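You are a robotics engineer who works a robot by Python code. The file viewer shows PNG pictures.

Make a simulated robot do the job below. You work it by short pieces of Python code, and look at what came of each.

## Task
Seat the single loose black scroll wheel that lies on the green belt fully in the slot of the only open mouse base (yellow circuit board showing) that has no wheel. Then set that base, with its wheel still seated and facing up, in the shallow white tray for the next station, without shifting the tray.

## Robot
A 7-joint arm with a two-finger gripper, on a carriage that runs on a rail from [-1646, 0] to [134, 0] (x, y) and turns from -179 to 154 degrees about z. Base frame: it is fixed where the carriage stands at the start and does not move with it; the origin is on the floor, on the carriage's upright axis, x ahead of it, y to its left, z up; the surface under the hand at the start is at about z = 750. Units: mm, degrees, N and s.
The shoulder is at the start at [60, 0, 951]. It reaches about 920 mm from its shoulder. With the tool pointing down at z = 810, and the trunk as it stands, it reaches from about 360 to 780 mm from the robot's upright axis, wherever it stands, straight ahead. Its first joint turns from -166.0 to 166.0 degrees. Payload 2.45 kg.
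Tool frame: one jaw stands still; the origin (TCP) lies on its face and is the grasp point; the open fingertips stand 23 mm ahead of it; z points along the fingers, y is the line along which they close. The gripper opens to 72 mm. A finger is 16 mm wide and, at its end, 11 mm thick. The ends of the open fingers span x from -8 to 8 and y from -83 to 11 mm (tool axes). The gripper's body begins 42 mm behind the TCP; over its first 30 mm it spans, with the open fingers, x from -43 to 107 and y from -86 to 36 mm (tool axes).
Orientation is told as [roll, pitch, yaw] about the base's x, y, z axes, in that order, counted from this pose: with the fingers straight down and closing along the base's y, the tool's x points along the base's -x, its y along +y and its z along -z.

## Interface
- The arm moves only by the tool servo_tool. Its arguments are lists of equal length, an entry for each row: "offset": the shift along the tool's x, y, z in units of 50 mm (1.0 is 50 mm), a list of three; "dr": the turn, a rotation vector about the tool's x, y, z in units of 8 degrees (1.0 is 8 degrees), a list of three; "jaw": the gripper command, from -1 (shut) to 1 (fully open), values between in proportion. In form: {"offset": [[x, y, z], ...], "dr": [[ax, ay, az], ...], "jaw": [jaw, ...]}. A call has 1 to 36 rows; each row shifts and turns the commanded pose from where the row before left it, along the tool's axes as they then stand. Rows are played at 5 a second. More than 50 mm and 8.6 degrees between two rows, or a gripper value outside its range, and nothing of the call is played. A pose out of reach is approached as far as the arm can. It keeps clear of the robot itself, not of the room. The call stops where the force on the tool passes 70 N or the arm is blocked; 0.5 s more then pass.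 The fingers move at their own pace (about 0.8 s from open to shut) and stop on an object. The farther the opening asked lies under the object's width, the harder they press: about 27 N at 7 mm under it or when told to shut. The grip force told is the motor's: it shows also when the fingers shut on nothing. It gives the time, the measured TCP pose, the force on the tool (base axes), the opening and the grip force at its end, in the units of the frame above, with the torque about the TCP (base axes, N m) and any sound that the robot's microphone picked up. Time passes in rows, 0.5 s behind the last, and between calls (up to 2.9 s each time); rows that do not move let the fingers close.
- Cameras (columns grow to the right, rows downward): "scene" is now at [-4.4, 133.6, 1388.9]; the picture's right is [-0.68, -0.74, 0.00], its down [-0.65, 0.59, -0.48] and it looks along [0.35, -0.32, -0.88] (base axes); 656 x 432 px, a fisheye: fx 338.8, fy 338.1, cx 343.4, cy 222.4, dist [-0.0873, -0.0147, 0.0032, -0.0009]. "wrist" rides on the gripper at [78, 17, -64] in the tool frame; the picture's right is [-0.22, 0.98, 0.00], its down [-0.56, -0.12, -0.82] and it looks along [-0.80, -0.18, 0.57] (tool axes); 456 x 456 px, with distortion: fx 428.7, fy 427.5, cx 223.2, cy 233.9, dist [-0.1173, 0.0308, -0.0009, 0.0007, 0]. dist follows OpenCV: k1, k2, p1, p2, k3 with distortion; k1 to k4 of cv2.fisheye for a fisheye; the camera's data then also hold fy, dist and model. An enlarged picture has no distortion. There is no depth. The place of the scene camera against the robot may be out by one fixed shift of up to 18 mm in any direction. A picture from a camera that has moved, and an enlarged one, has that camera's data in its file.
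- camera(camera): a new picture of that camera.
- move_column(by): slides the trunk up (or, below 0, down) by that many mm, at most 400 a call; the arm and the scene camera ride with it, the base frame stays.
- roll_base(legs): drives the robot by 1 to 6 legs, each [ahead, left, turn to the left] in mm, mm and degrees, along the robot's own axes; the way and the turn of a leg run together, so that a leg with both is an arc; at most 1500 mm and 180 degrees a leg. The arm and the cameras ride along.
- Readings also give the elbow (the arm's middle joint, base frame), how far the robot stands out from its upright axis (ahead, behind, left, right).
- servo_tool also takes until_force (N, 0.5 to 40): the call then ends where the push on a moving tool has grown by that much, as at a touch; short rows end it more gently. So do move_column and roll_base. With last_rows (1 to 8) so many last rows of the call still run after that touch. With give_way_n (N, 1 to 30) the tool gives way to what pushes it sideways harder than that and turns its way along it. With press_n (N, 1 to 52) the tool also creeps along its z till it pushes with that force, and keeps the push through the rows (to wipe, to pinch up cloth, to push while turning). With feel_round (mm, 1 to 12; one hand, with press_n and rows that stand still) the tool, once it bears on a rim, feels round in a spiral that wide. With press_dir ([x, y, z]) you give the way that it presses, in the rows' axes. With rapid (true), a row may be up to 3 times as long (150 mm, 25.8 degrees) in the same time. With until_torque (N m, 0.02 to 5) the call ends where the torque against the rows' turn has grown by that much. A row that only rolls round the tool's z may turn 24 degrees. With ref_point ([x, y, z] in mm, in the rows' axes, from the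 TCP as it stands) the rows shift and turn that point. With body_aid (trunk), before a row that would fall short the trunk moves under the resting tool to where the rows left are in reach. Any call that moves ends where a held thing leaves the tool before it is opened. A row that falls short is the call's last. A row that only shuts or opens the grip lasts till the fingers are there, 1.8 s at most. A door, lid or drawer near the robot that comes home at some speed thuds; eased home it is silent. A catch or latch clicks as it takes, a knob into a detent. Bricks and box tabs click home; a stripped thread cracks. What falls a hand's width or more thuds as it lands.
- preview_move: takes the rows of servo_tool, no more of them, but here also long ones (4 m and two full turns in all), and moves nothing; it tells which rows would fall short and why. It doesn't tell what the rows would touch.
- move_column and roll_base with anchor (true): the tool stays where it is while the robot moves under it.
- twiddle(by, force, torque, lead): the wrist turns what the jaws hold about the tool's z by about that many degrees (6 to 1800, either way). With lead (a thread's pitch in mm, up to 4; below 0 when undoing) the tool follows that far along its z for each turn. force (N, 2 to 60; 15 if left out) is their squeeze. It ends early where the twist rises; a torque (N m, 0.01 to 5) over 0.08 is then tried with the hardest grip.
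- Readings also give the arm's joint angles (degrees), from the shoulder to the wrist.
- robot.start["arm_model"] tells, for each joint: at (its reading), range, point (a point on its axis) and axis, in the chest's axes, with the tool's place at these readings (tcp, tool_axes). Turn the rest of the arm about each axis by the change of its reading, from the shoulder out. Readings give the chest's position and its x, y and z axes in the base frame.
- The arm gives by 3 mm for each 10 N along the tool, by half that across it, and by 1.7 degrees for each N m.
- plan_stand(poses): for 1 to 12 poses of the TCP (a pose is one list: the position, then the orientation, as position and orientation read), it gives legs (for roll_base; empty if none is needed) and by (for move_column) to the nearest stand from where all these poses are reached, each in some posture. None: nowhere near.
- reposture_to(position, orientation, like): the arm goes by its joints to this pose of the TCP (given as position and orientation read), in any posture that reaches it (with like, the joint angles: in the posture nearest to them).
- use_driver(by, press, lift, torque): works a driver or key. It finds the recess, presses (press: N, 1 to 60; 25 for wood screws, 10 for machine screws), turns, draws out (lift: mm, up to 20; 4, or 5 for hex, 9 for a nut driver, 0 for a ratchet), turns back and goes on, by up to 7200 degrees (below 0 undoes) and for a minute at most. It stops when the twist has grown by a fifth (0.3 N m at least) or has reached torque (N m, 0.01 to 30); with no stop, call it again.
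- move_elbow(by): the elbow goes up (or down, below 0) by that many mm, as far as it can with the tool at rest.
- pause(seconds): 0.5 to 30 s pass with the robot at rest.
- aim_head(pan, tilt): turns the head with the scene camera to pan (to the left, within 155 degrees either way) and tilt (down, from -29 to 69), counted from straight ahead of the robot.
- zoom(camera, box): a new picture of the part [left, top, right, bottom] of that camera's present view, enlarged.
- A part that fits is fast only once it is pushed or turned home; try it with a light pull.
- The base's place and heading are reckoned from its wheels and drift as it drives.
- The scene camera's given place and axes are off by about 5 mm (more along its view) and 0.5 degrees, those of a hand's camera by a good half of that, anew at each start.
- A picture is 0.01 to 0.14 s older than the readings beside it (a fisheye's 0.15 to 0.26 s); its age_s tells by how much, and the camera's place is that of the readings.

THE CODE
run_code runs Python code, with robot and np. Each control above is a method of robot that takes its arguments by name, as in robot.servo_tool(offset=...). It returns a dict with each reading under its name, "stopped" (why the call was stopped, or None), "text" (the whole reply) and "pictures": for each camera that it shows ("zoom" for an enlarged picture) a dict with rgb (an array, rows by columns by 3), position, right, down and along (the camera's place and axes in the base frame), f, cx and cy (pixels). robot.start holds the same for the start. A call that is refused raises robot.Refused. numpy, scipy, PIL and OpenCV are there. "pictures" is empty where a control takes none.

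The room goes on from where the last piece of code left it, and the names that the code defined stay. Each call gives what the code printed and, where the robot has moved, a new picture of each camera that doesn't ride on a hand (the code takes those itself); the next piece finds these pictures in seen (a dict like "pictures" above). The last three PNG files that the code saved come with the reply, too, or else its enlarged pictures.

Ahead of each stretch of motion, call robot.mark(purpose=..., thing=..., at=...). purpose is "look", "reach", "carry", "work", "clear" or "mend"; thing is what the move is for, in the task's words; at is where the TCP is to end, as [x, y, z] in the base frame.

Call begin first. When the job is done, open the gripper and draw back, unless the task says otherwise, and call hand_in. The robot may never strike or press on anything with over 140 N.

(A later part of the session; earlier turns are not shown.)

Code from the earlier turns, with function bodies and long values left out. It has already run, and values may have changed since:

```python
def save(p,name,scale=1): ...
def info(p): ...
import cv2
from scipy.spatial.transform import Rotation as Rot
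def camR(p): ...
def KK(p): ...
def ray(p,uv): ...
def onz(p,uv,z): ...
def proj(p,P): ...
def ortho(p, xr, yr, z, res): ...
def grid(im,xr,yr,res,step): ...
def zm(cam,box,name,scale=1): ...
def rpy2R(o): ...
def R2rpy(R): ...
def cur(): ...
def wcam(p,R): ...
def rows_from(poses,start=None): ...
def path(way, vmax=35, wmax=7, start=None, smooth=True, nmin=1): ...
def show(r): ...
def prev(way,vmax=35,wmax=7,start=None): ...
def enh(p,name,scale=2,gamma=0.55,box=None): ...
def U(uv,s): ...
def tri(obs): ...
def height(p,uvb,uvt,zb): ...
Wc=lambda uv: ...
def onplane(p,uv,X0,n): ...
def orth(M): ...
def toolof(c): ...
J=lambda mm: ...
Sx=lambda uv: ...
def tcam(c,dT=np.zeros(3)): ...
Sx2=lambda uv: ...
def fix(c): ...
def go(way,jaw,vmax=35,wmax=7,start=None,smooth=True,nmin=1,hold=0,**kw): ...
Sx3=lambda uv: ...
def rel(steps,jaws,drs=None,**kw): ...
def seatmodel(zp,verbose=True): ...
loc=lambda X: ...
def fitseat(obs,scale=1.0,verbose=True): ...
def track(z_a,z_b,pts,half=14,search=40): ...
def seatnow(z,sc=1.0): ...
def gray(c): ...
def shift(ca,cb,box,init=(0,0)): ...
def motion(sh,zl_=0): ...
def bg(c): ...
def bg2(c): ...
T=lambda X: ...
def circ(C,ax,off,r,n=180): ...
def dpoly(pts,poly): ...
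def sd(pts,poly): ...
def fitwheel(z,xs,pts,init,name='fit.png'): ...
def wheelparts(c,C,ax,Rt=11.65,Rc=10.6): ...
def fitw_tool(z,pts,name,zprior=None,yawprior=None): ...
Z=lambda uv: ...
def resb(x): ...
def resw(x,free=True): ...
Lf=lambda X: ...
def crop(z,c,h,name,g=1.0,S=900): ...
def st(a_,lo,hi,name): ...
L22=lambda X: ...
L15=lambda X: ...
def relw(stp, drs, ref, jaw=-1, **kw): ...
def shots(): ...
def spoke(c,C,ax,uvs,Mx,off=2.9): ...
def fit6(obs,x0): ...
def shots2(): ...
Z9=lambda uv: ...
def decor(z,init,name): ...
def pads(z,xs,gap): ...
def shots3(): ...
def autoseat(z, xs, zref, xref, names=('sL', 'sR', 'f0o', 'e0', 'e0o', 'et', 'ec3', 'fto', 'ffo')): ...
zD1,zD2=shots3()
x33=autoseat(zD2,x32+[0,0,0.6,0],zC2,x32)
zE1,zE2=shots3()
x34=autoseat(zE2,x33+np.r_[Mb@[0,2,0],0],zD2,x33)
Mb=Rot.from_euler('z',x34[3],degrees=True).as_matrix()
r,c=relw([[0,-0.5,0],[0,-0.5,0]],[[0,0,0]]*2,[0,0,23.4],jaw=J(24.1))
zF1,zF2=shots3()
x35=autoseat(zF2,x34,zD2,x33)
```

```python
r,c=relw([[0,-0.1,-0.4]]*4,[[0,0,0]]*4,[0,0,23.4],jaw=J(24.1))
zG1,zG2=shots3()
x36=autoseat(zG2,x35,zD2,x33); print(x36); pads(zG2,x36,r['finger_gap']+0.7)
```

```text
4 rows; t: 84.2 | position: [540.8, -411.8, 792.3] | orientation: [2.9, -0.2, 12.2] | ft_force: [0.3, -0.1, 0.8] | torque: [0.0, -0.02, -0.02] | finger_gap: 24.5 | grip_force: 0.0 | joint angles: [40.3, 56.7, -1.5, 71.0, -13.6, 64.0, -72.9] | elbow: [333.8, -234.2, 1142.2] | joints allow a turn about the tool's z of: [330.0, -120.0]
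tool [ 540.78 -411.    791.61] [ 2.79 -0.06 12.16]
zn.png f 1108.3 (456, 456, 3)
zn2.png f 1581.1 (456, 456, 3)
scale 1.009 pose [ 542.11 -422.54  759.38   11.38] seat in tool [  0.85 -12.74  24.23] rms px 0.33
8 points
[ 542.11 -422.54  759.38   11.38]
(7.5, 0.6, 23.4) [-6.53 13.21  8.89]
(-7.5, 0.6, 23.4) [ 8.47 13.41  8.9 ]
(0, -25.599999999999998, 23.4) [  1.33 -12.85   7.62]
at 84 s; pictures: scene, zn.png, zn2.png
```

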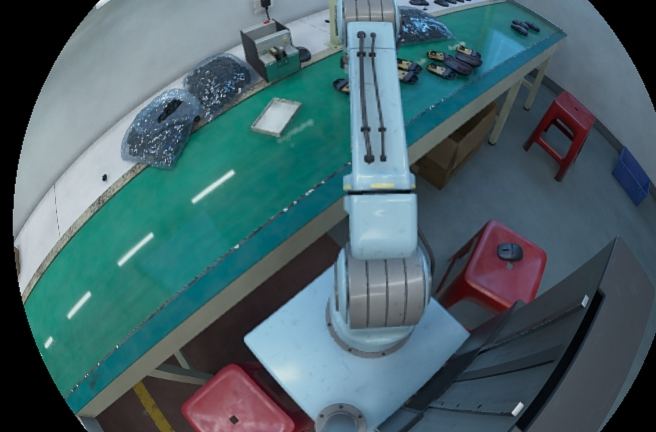

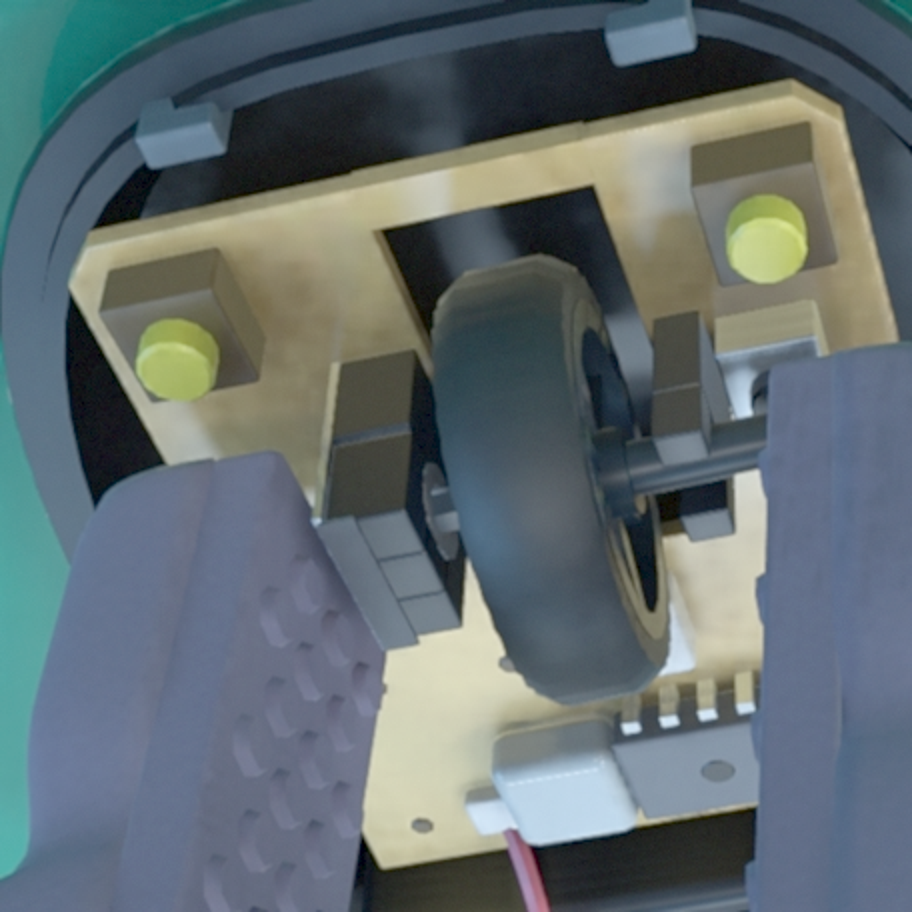

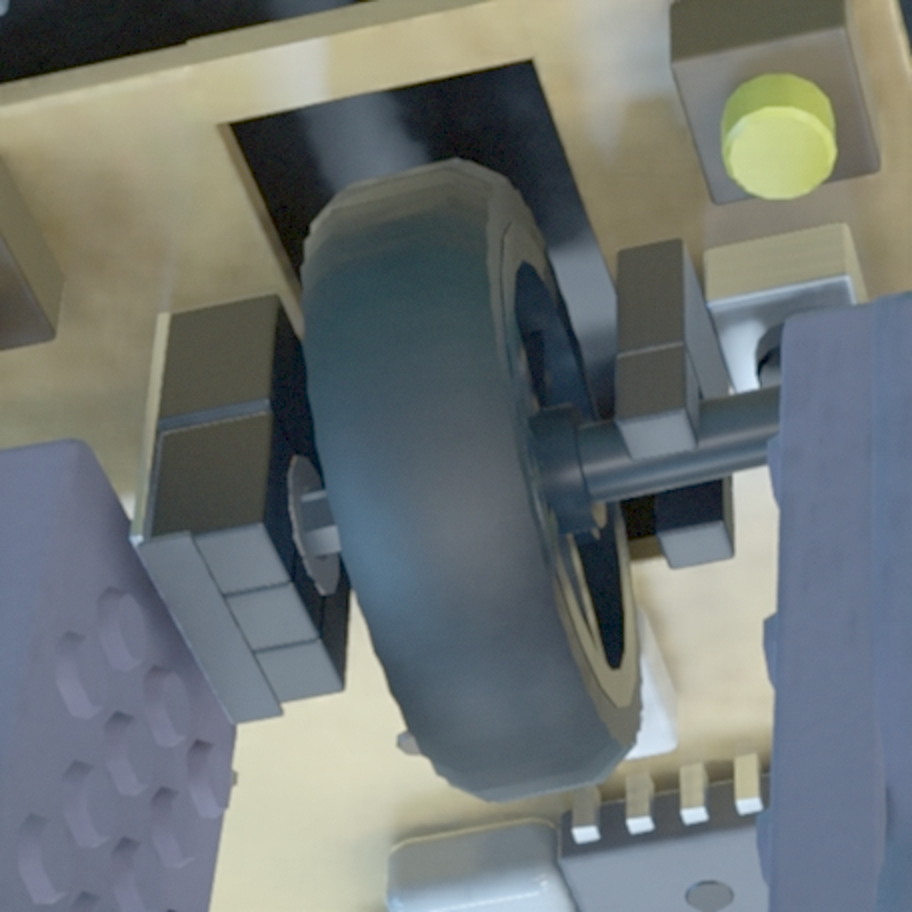

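```python
pts={'tyre':[(305,250),(303,300),(313,400),(330,500),(352,600),(385,690),(415,750),(440,785),(490,800),(540,793),(600,780),(635,742),(460,158),(400,172),(350,185),(505,180),(640,660),(634,580)],
     'axle':[(600,421),(720,399),(770,388),(620,497),(700,481),(760,467)]}
w=fitwheel(zG2,x36,pts,[0.3,0.1,7.4,0.1,0.1])
zz=zm('wrist',[135,125,211,201],'zz.png',2); enh(zz,'zz.png',2,0.5)
```

```text
wheel in base [ 0.22  0.36  7.44  1.16 -2.24] rms 0.89 stub tip [ 0.06 -7.24  7.74] axle tip [ 0.49 14.07  6.91] at fork [0.37 7.79 7.15]
wheel in tool [  0.94 -12.4   24.22] [-0.03  1.    0.09]
zz.png f 2521.2 (456, 456, 3)
at 84 s; pictures: fit.png, zz.png
```

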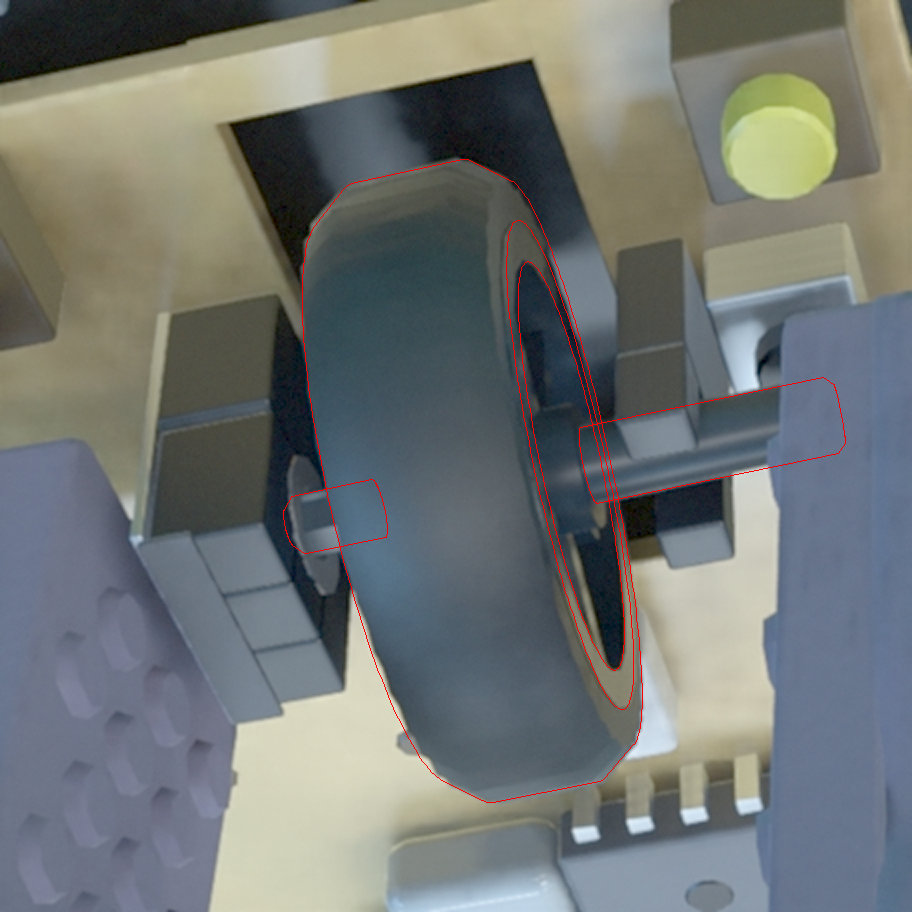

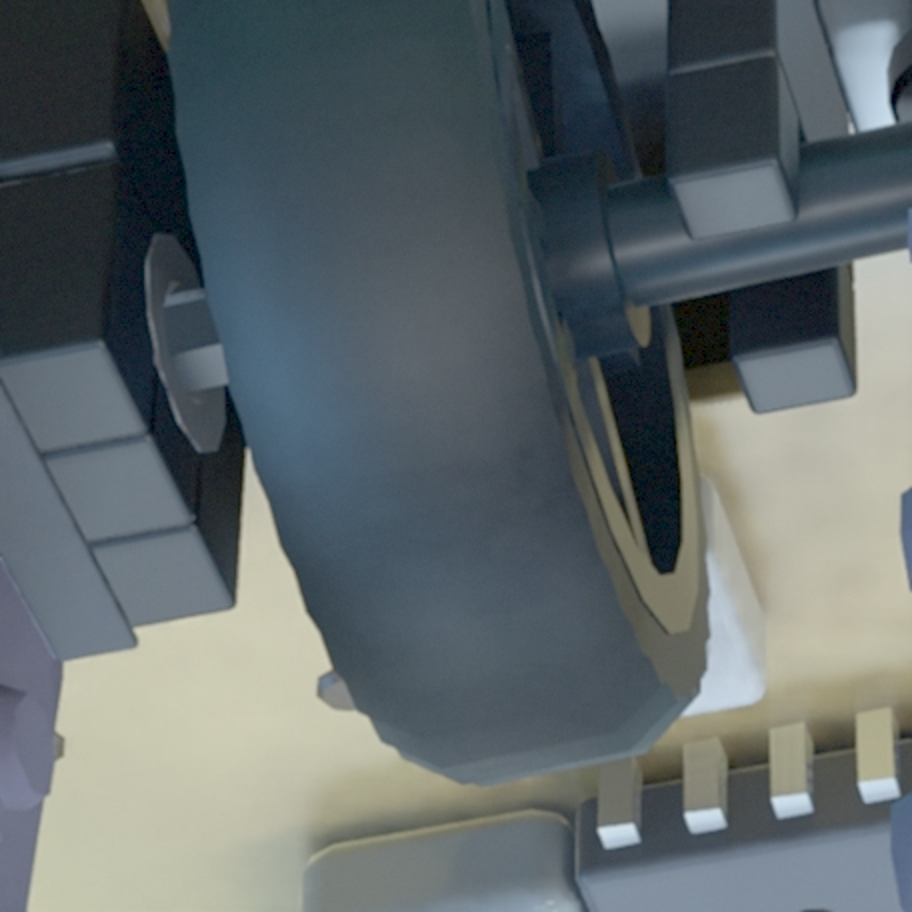

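```python
r,c=relw([[0,0,-0.5]]*6+[[0,0,0]]*2,[[0,0,0]]*8,[0,0,23.4],jaw=J(24.1),until_force=10)
zH1,zH2=shots3()
x37=autoseat(zH2,x36,zG2,x36); print(x37); pads(zH2,x37,r['finger_gap']+0.7)
```

```text
8 rows; t: 86.2 | position: [541.1, -411.6, 792.0] | orientation: [2.8, -0.1, 12.2] | ft_force: [-0.6, 0.2, 6.2] | mean force: [-0.72, 0.35, 6.05] | torque: [0.03, 0.03, 0.0] | finger_gap: 24.5 | grip_force: 0.0 | joint angles: [40.3, 56.8, -1.5, 71.0, -13.5, 63.8, -72.9] | elbow: [334.3, -236.4, 1141.6] | joints allow a turn about the tool's z of: [330.0, -120.0]
tool [ 540.36 -411.42  790.33] [ 2.62 -0.19 12.26]
zn.png f 1108.3 (456, 456, 3)
zn2.png f 1581.1 (456, 456, 3)
scale 1.009 pose [ 541.65 -423.01  758.74   11.67] seat in tool [  0.98 -12.68  23.61] rms px 0.25
9 points
[ 541.65 -423.01  758.74   11.67]
(7.5, 0.6, 23.4) [-6.36 13.21  8.22]
(-7.5, 0.6, 23.4) [ 8.64 13.36  8.26]
(0, -25.599999999999998, 23.4) [  1.42 -12.89   7.04]
at 86 s; pictures: scene, zn.png, zn2.png
```

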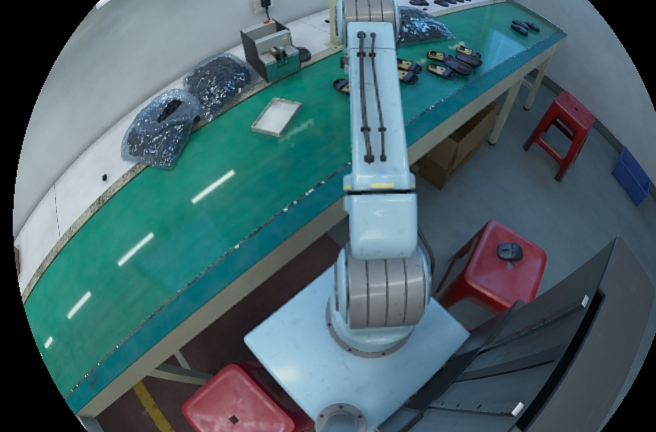

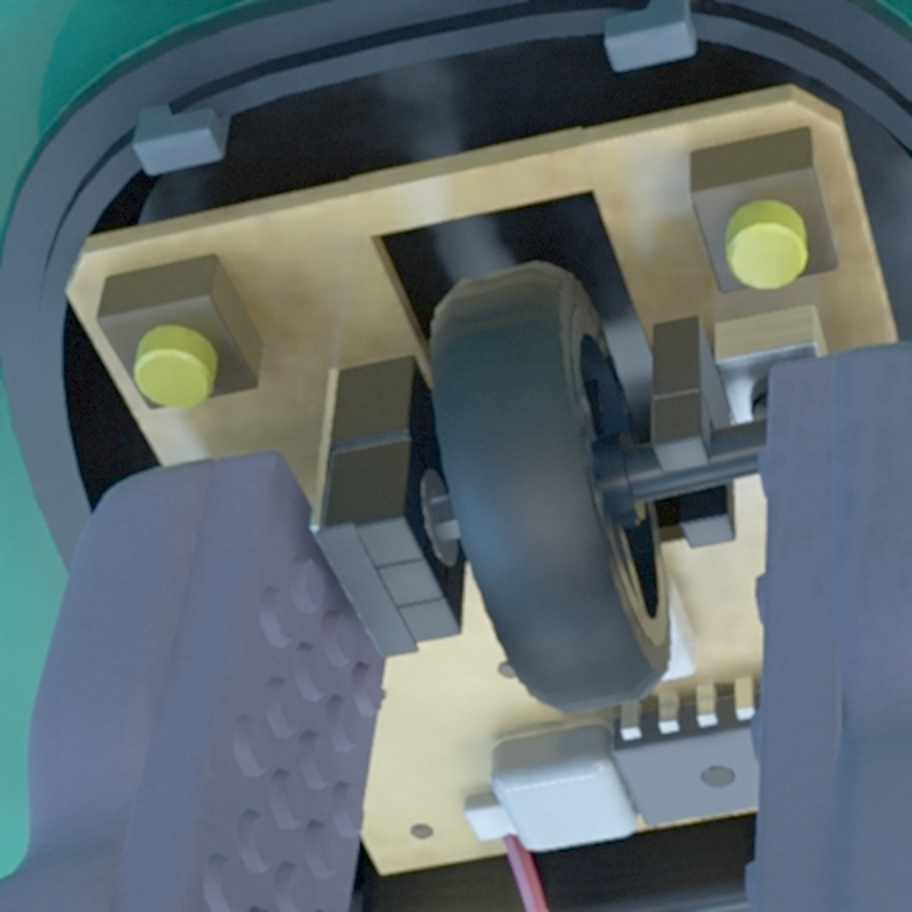

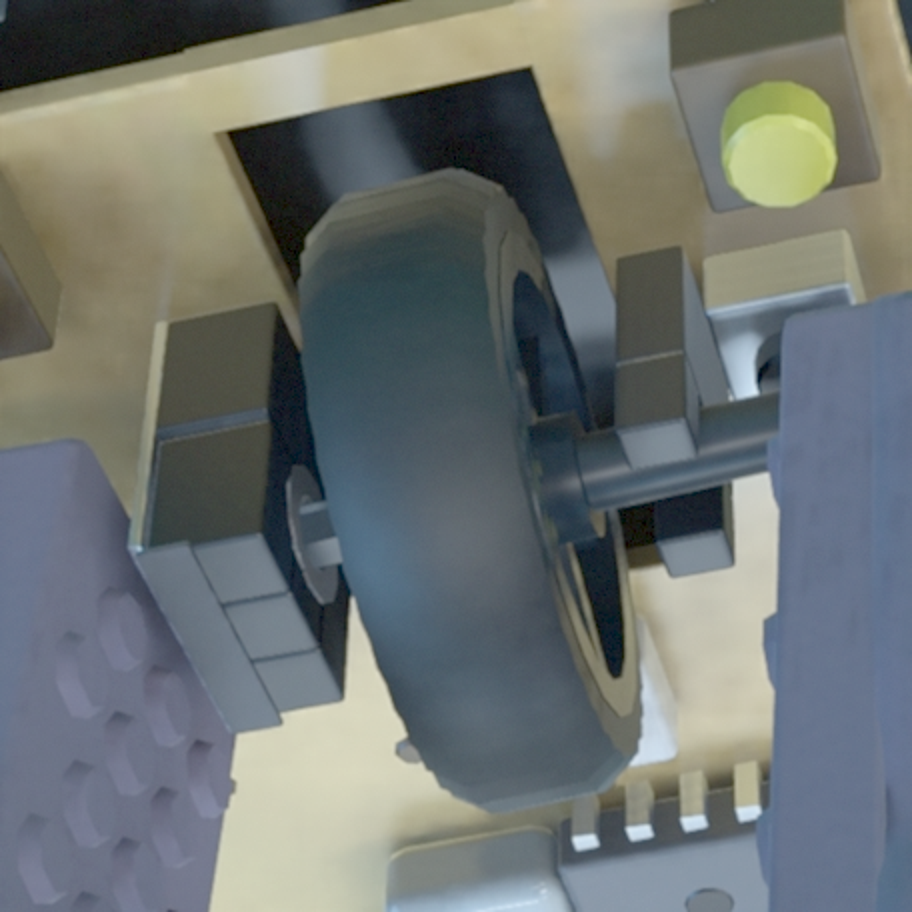

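```python
r,c=rel([[0,0,0]]*4,J(20.5))
zI1,zI2=shots3()
x38=autoseat(zI2,x37+np.r_[Mb@[0,1,0],0],zH2,x37); print(x38); pads(zI2,x38,r['finger_gap']+0.7)
```

```text
4 rows; t: 87.4 | position: [540.8, -411.7, 792.0] | orientation: [2.6, -0.3, 12.2] | ft_force: [0.7, -2.2, 5.7] | mean force: [1.38, -1.21, 6.46] | torque: [-0.04, -0.05, -0.02] | finger_gap: 23.1 | grip_force: 6.6 | joint angles: [40.3, 56.6, -1.5, 71.3, -13.4, 63.4, -72.8] | elbow: [333.3, -232.6, 1143.3] | joints allow a turn about the tool's z of: [330.0, -120.0]
tool [ 540.8  -412.17  791.19] [ 2.52 -0.29 12.29]
zn.png f 1108.3 (456, 456, 3)
zn2.png f 1581.1 (456, 456, 3)
scale 1.009 pose [ 542.09 -423.41  759.7    11.74] seat in tool [  0.95 -12.29  23.55] rms px 0.32
9 points
[ 542.09 -423.41  759.7    11.74]
(7.5, 0.6, 23.4) [-6.38 12.82  8.1 ]
(-7.5, 0.6, 23.4) [ 8.62 12.97  8.18]
(0, -24.2, 23.4) [  1.36 -11.88   7.05]
at 87 s; pictures: scene, zn.png, zn2.png
```

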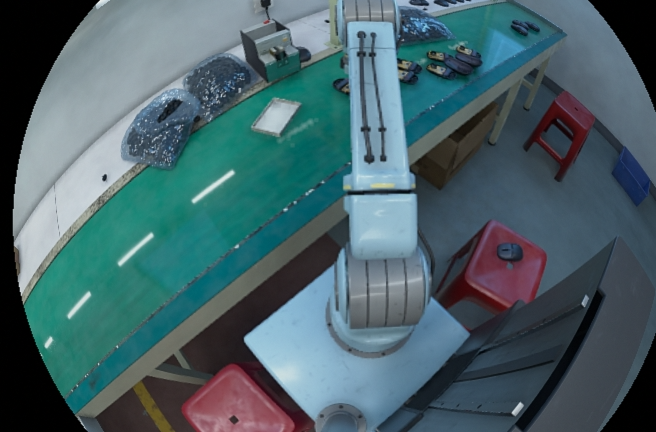

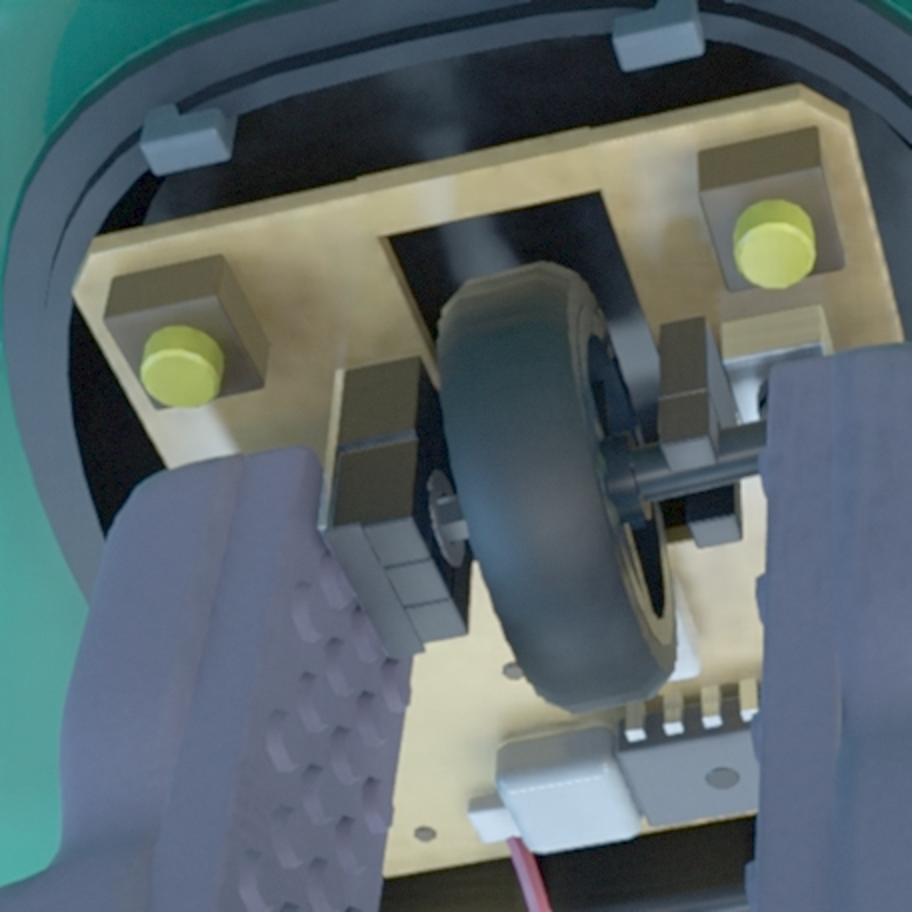

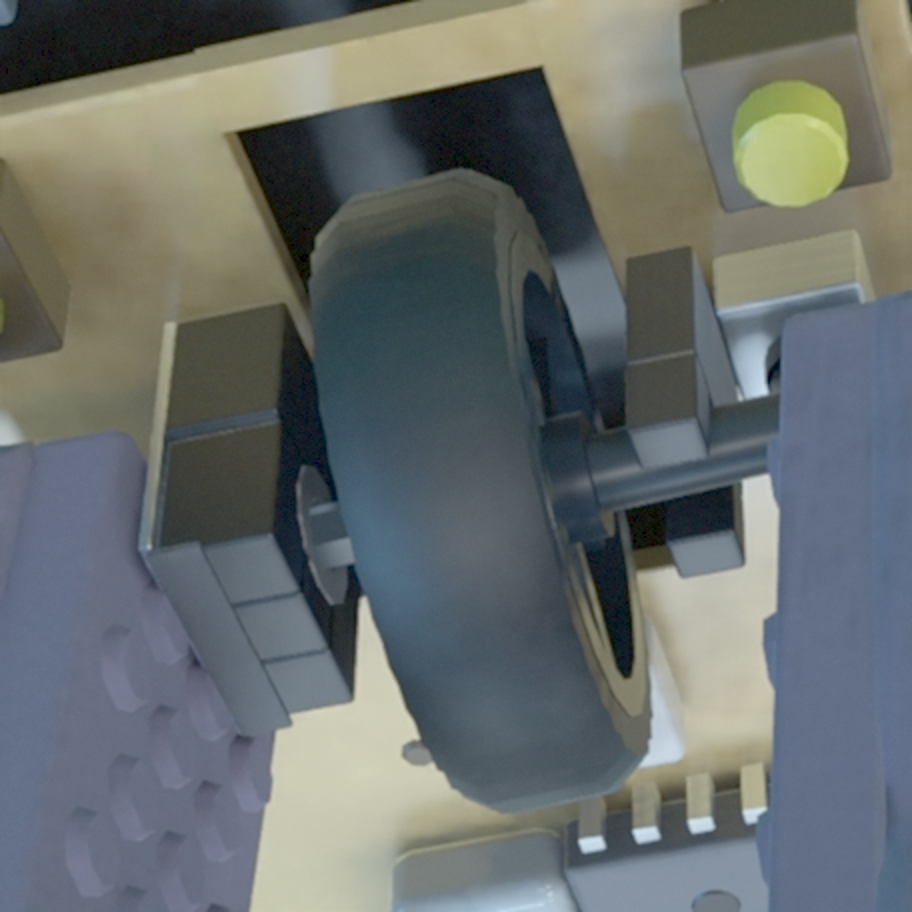

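```python
def g2(q): return cv2.resize(cv2.cvtColor((255*(q['rgb']/255.)**0.5).astype(np.uint8),cv2.COLOR_RGB2GRAY),None,fx=2,fy=2,interpolation=cv2.INTER_CUBIC)
def trk(za,zb,pt,h=22,s=45):
    a=g2(za); b=g2(zb); x,y=pt
    m=cv2.matchTemplate(b[y-h-s:y+h+s+1,x-h-s:x+h+s+1],a[y-h:y+h+1,x-h:x+h+1],cv2.TM_CCOEFF_NORMED)
    _,mx,_,l=cv2.minMaxLoc(m); l=np.array(l); d=np.zeros(2)
    if 0<l[0]<2*s and 0<l[1]<2*s:
        u=m[l[1],l[0]-1:l[0]+2]; v=m[l[1]-1:l[1]+2,l[0]]
        d=np.array([(u[0]-u[2])/(2*(u[0]-2*u[1]+u[2])),(v[0]-v[2])/(2*(v[0]-2*v[1]+v[2]))])
    return (l+d-s).round(1),round(mx,2)
P={'enc top':(262,525),'enc far':(330,680),'fork':(690,445),'fork2':(730,555),'wheel near':(460,165),'wheel far':(490,795),'wheel far r':(610,770),'hub':(590,510),'rim':(620,660),'stub':(320,525)}
for n,p_ in P.items(): print(n,trk(zG2,zH2,p_,h=14 if n=='stub' else 22),trk(zG2,zI2,p_,h=14 if n=='stub' else 22))
zz=zm('wrist',[135,125,211,201],'zz.png',2); enh(zz,'zz.png',2,0.5)
```

```text
enc top (array([-1.3, 10.1]), 1.0) (array([9.4, 9.8]), 1.0)
enc far (array([-1. ,  9.7]), 1.0) (array([ 8.7, 10.6]), 0.99)
fork (array([0. , 8.1]), 0.99) (array([11.1,  7.7]), 0.99)
fork2 (array([0.1, 8.7]), 1.0) (array([10.4,  8.7]), 1.0)
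wheel near (array([-4.8,  9.3]), 0.99) (array([5.3, 9.7]), 0.98)
wheel far (array([-0.5,  9.3]), 0.96) (array([12.9, 10.8]), 0.98)
wheel far r (array([1.8, 8.7]), 0.96) (array([11.6,  9.6]), 0.94)
hub (array([-1.4,  8.9]), 0.88) (array([7.7, 8.9]), 0.87)
rim (array([0.5, 7.9]), 0.99) (array([10.1,  7.8]), 0.98)
stub (array([ 0.3, 12. ]), 1.0) (array([13.1, 12.3]), 0.99)
zz.png f 2521.2 (456, 456, 3)
at 87 s; pictures: zz.png
```

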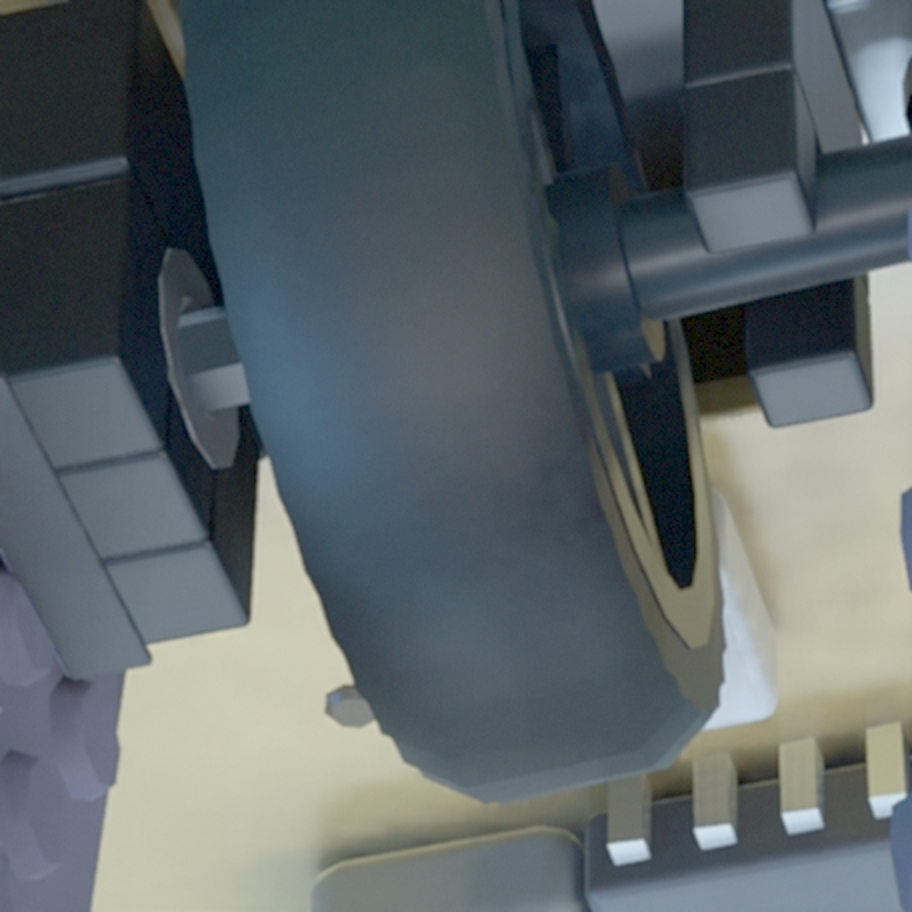

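```python
r,c=relw([[0,0,-0.5]]*6+[[0,0,0]]*2,[[0,0,0]]*8,[0,0,23.4],jaw=J(20.5),until_force=12)
zJ1,zJ2=shots3()
x39=autoseat(zJ2,x38,zI2,x38); print(x39); pads(zJ2,x39,r['finger_gap']+0.7)
for n,p_ in P.items(): print(n,trk(zG2,zJ2,p_,h=14 if n=='stub' else 22,s=70))
```

```text
8 rows; t: 89.2 | position: [541.0, -412.1, 791.7] | orientation: [2.6, -0.2, 12.2] | ft_force: [-1.3, 1.0, 10.5] | mean force: [-0.94, 0.64, 10.28] | torque: [-0.04, 0.05, -0.01] | finger_gap: 22.3 | grip_force: 5.1 | joint angles: [40.3, 56.8, -1.5, 71.0, -13.5, 63.5, -72.8] | elbow: [332.1, -234.1, 1140.2] | joints allow a turn about the tool's z of: [330.0, -120.0]
tool [ 540.96 -412.53  790.85] [ 2.54 -0.26 12.23]
zn.png f 1108.3 (456, 456, 3)
zn2.png f 1581.1 (456, 456, 3)
scale 1.009 pose [ 542.19 -423.36  759.4    11.47] seat in tool [  0.9  -11.88  23.53] rms px 0.35
9 points
[ 542.19 -423.36  759.4    11.47]
(7.5, 0.6, 23.4) [-6.47 12.4   8.07]
(-7.5, 0.6, 23.4) [ 8.53 12.6   8.13]
(0, -23.4, 23.4) [  1.36 -11.48   7.04]
enc top (array([19.9,  9.8]), 0.99)
enc far (array([18.6,  9.5]), 0.99)
fork (array([21.6,  7.4]), 0.96)
fork2 (array([20.8,  9.6]), 1.0)
wheel near (array([14.2,  8.3]), 0.98)
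wheel far (array([19.5,  9.2]), 0.98)
wheel far r (array([20.9,  9. ]), 0.95)
hub (array([17.6,  7.5]), 0.89)
rim (array([19.2,  6.8]), 0.97)
stub (array([22.5, 11.1]), 0.99)
at 89 s; pictures: scene, zn.png, zn2.png
```

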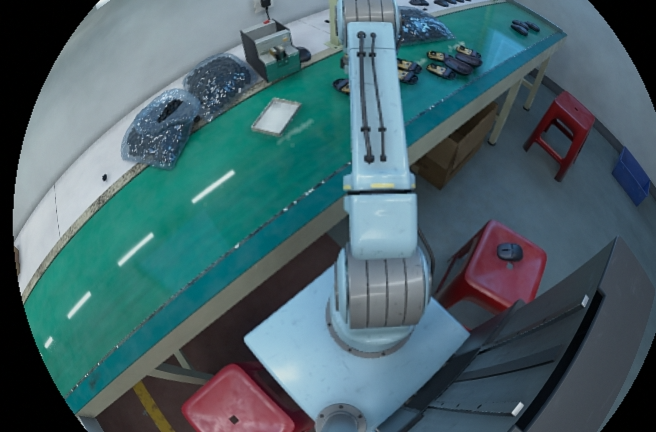

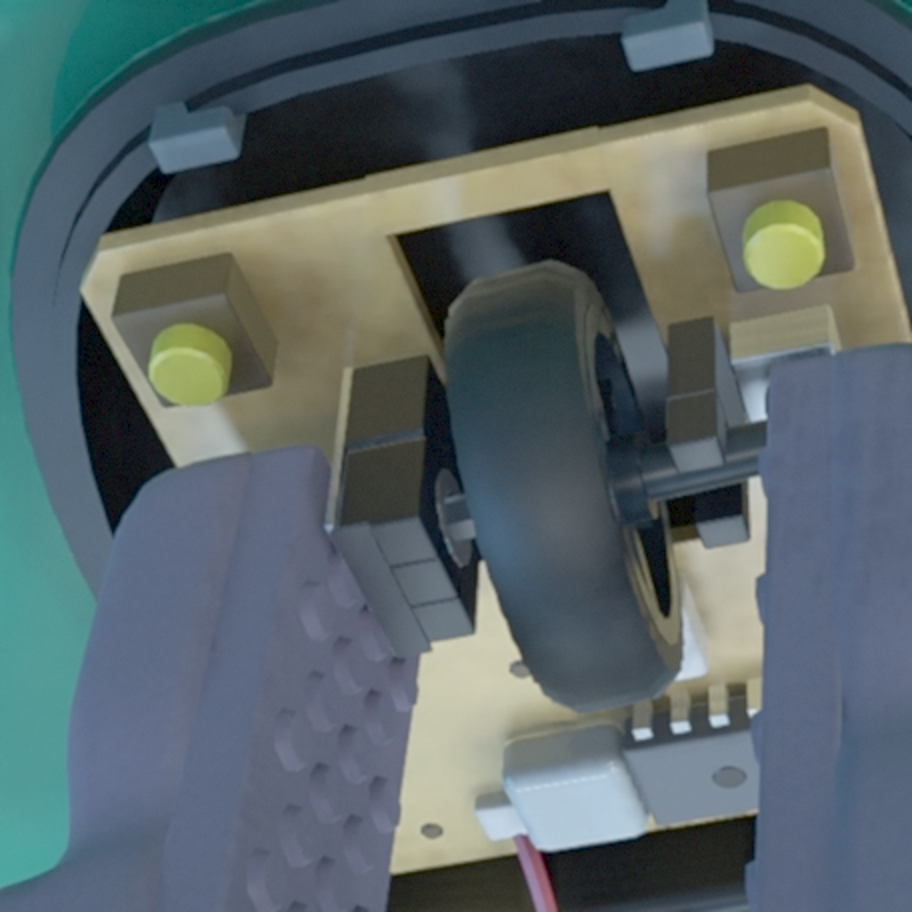

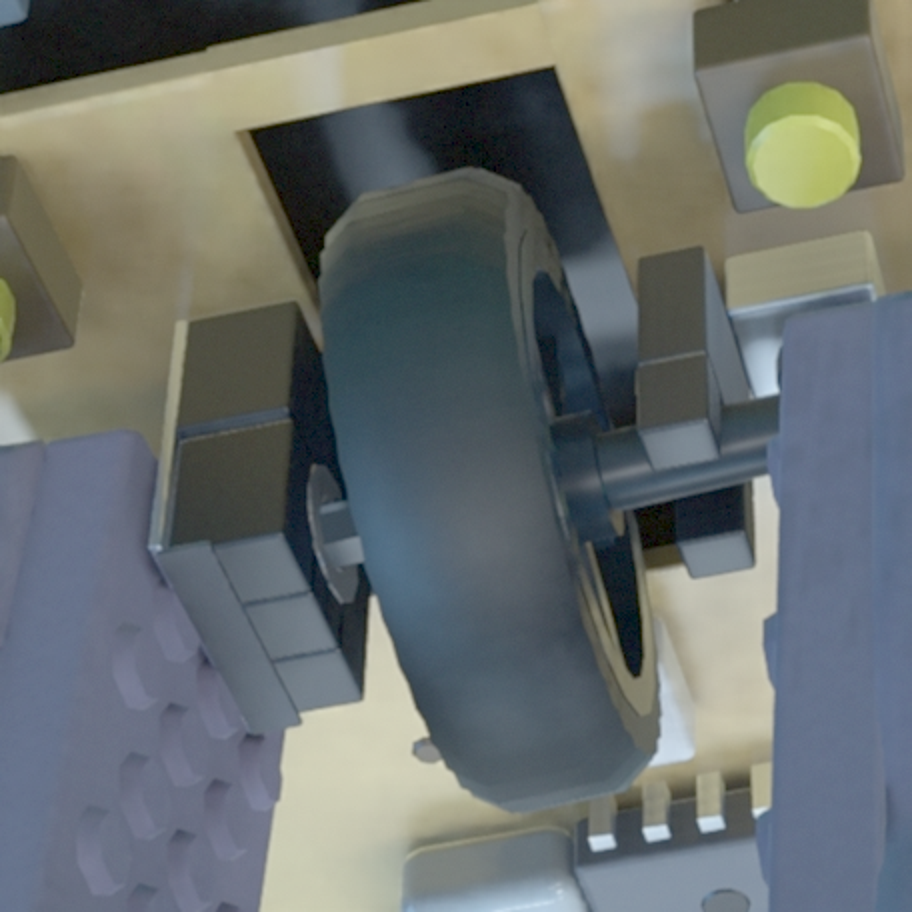

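```python
r,c=relw([[0,0,-1.4]]*3+[[0,0,0]]*3,[[0,0,0]]*6,[0,0,23.4],jaw=[J(20.5)]*3+[J(14.5)]*3)
zK1,zK2=shots3()
x40=autoseat(zK2,x39+np.r_[Mb@[0,(22.3-r['finger_gap']),0],0],zJ2,x39); print(x40); pads(zK2,x40,r['finger_gap']+0.7)
for n,p_ in P.items():
    try: print(n,trk(zG2,zK2,p_,h=14 if n=='stub' else 22,s=90))
    except Exception as e: print(n,'-')
```

```text
6 rows; t: 95.3 | position: [542.5, -412.1, 792.1] | orientation: [2.2, 0.0, 12.1] | ft_force: [0.1, -2.3, 19.4] | mean force: [0.04, -2.18, 19.96] | torque: [-0.07, 0.03, -0.02] | finger_gap: 19.5 | grip_force: 15.1 | joint angles: [40.0, 57.0, -1.8, 70.7, -13.8, 63.6, -72.5] | elbow: [335.8, -232.9, 1140.9] | joints allow a turn about the tool's z of: [330.0, -120.0]
tool [ 542.28 -411.8   791.78] [ 2.14  0.09 12.28]
zn.png f 1108.3 (456, 456, 3)
zn2.png f 1581.1 (456, 456, 3)
scale 1.009 pose [ 542.69 -420.37  760.75   11.79] seat in tool [ 1.08 -9.32 23.29] rms px 0.63
9 points
[ 542.69 -420.37  760.75   11.79]
(7.5, 0.6, 23.4) [-6.2   9.88  7.68]
(-7.5, 0.6, 23.4) [ 8.8  10.01  7.66]
(0, -20.599999999999998, 23.4) [  1.48 -11.24   6.88]
enc top (array([85.6, -1.9]), 0.99)
enc far (array([81.3, -0.3]), 0.99)
fork (array([-0.1, 76. ]), 0.72)
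fork2 (array([ 40.5, -32.2]), 0.93)
wheel near (array([72.8, -3.7]), 0.98)
wheel far (array([79.7,  1.2]), 0.99)
wheel far r (array([76.4,  1.3]), 0.93)
hub (array([72.8, -2.2]), 0.68)
rim (array([74.4, -6.1]), 0.89)
stub (array([82.9, -0. ]), 0.97)
at 95 s; pictures: scene, zn.png, zn2.png
```

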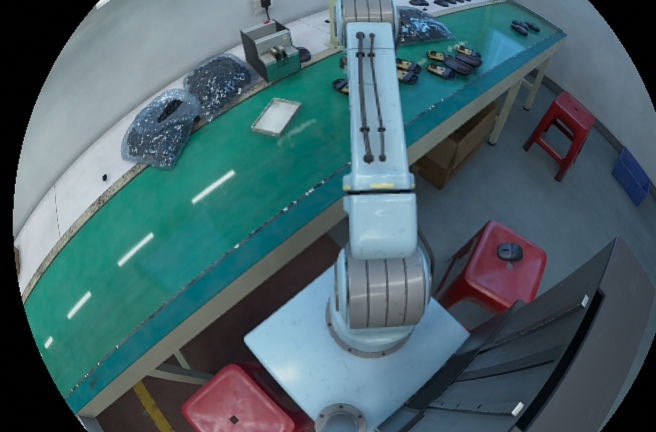

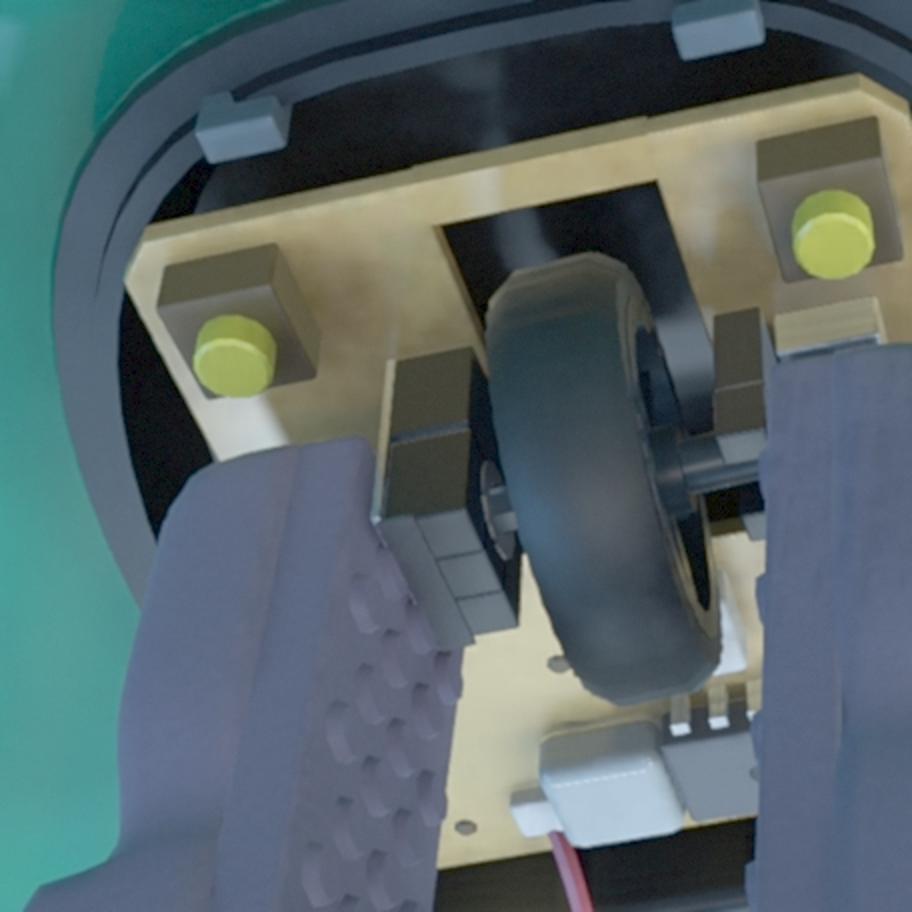

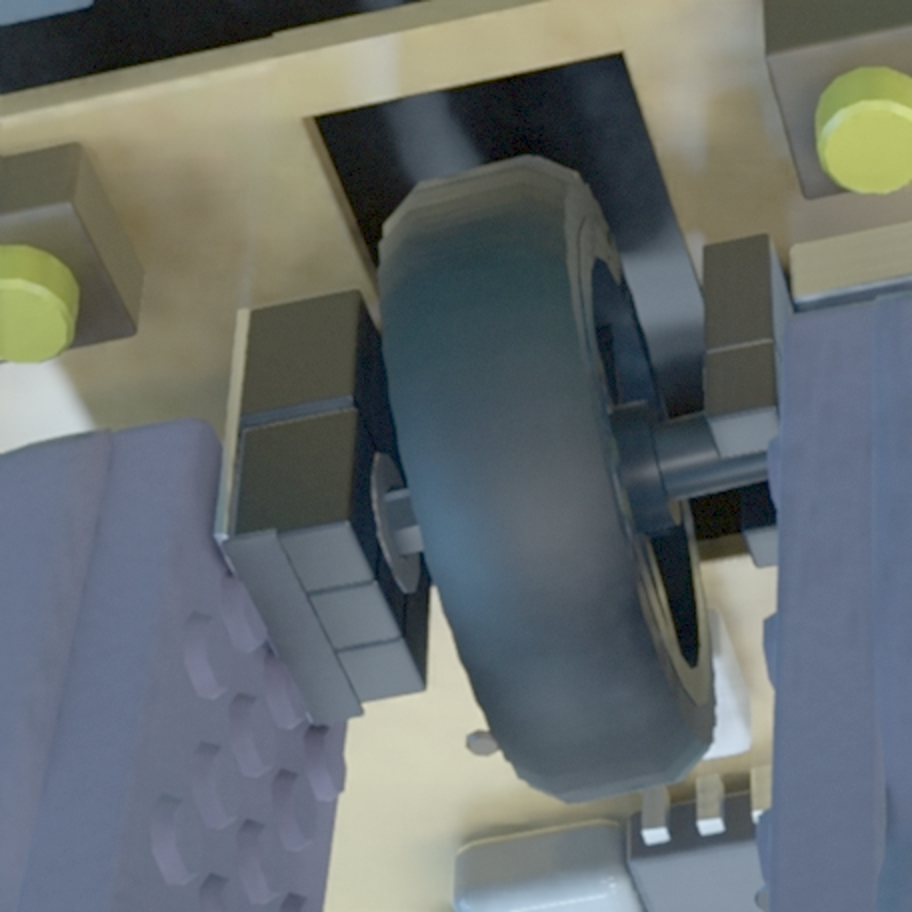

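```python
Mb=Rot.from_euler('z',x40[3],degrees=True).as_matrix()
robot.mark(purpose="mend",thing="scroll wheel: shift the finger from the top of the axle to its end",at=[540.5,-407.5,790.0])
r,c=relw([[0,-0.5,0.5],[0,-0.5,1.0],[0,-0.3,1.5],[0,-0.1,2.0],[0,-0.1,2.0],[0,0,0],[0,0,0]],[[0,0,0]]*7,[0,0,23.4],jaw=J(28))
zL1,zL2=shots3()
x41=autoseat(zL2,x40,zK2,x40); print(x41); pads(zL2,x41,r['finger_gap']+0.7); print('F local',np.array(r['mean force'])@Mb)
```

```text
7 rows; t: 98.0 | position: [542.7, -412.6, 792.6] | orientation: [2.6, 0.2, 12.2] | ft_force: [1.1, -1.3, 5.6] | mean force: [0.88, -0.66, 5.44] | torque: [-0.02, 0.02, 0.01] | finger_gap: 28.3 | grip_force: 0.1 | joint angles: [40.1, 57.0, -1.8, 70.4, -14.0, 64.2, -72.7] | elbow: [335.8, -232.9, 1140.9] | joints allow a turn about the tool's z of: [330.0, -120.0]
tool [ 542.86 -414.44  791.61] [ 2.36  0.33 12.26]
zn.png f 1108.3 (456, 456, 3)
zn2.png f 1581.1 (456, 456, 3)
scale 1.009 pose [ 543.71 -423.24  759.98   11.59] seat in tool [ 0.59 -9.76 23.83] rms px 0.26
7 points
[ 543.71 -423.24  759.98   11.59]
(7.5, 0.6, 23.4) [-6.72 10.27  8.31]
(-7.5, 0.6, 23.4) [ 8.28 10.45  8.23]
(0, -29.4, 23.4) [  1.12 -19.61   7.03]
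F local [ 0.73 -0.83  5.44]
at 98 s; pictures: scene, zn.png, zn2.png
```

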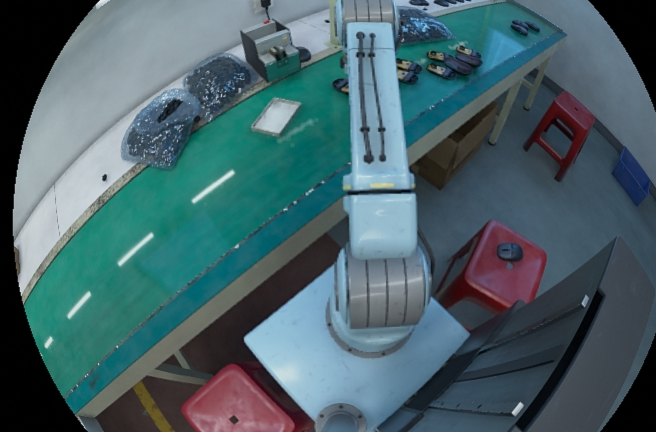

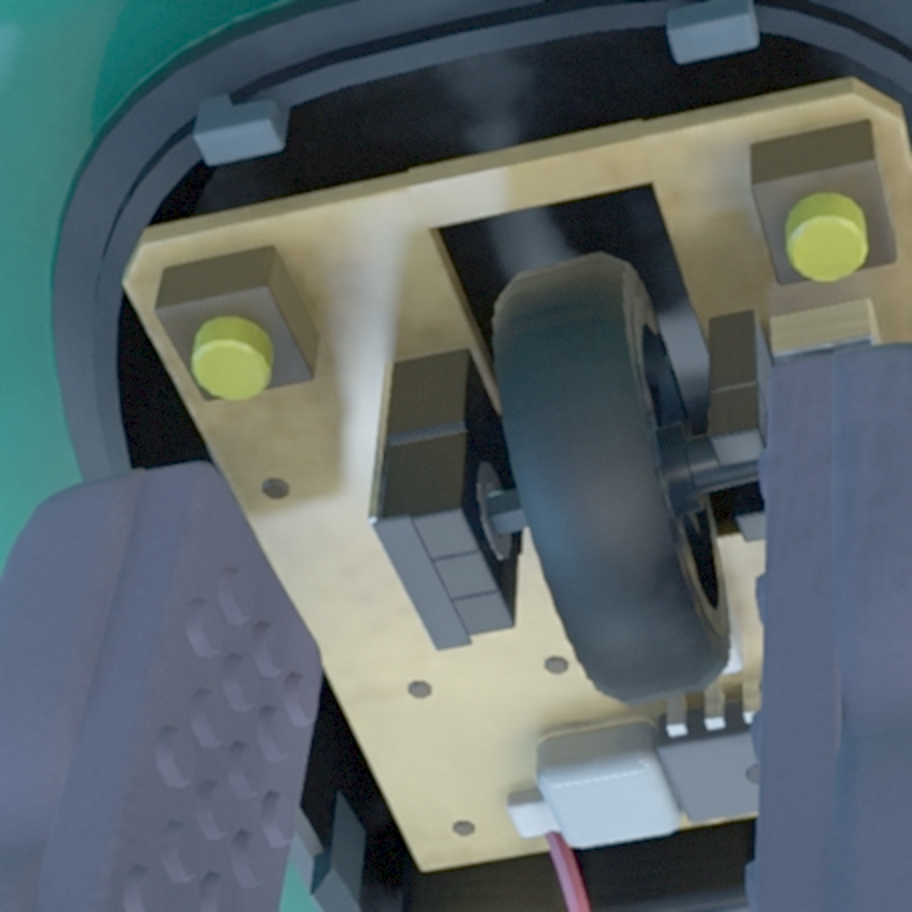

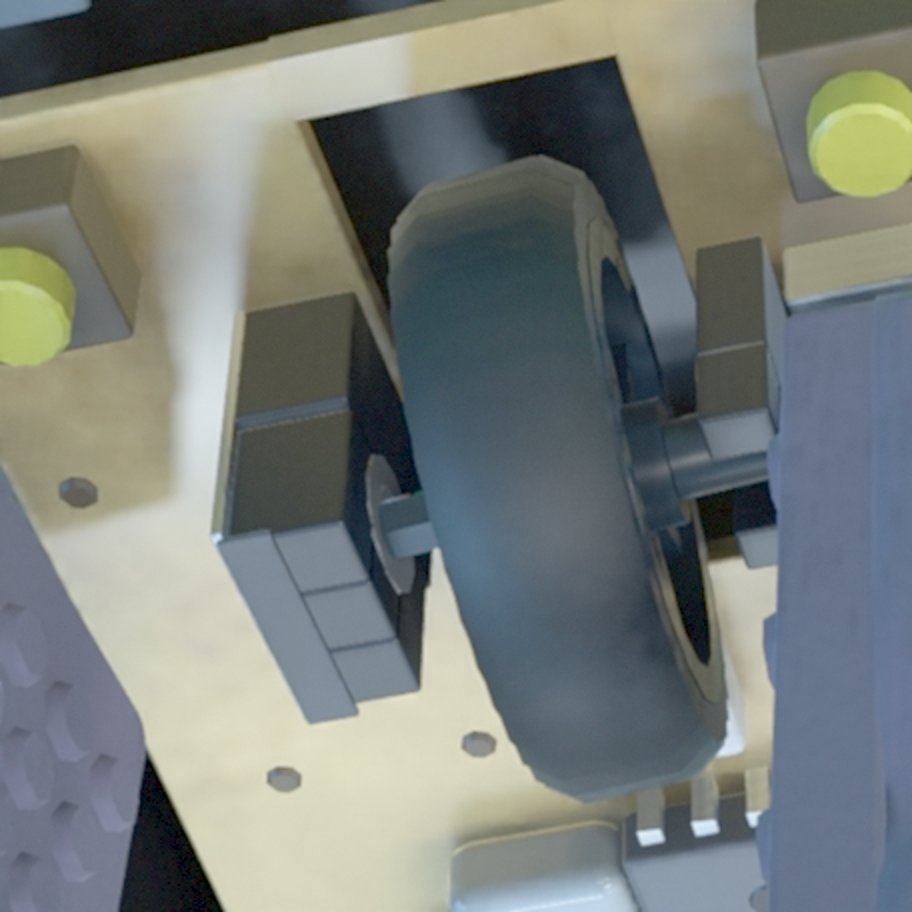

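```python
pts={'tyre':[(390,245),(391,300),(405,400),(425,490),(450,590),(478,670),(510,740),(540,783),(590,800),(640,790),(690,777),(722,742),(540,156),(480,170),(430,186),(585,175),(725,690),(720,620)],
     'axle':[(680,418),(700,495),(760,483)]}
w=fitwheel(zL2,x41,pts,[0.3,0.5,7.4,0.1,-2],name='fitL.png')
pts={'tyre':[(381,245),(380,300),(393,400),(412,490),(432,590),(458,670),(490,735),(522,782),(570,802),(620,794),(675,780),(710,745),(528,156),(470,169),(418,184),(578,175),(716,690),(712,620)],
     'axle':[(680,418),(690,495),(760,481)]}
w=fitwheel(zK2,x40,pts,[0.3,0.5,7.4,0.1,-2],name='fitK.png')
zz=zm('wrist',[135,125,211,201],'zz.png',2); enh(zz,'zz.png',4,0.5,box=(40,60,268,288))
```

```text
wheel in base [ 0.3   0.66  7.37  0.7  -4.52] rms 0.68 stub tip [ 0.2  -6.92  7.96] axle tip [ 0.46 14.35  6.29] at fork [0.38 7.78 6.81]
wheel in tool [ 0.59 -9.12 23.9 ] [-0.02  0.99  0.12]
wheel in base [ 0.39 -0.02  7.14  0.96 -3.59] rms 0.73 stub tip [ 0.26 -7.61  7.62] axle tip [ 0.62 13.68  6.29] at fork [0.52 7.78 6.66]
wheel in tool [ 0.99 -9.37 23.56] [-0.03  0.99  0.1 ]
zz.png f 2521.2 (456, 456, 3)
at 98 s; pictures: fitL.png, fitK.png, zz.png
```

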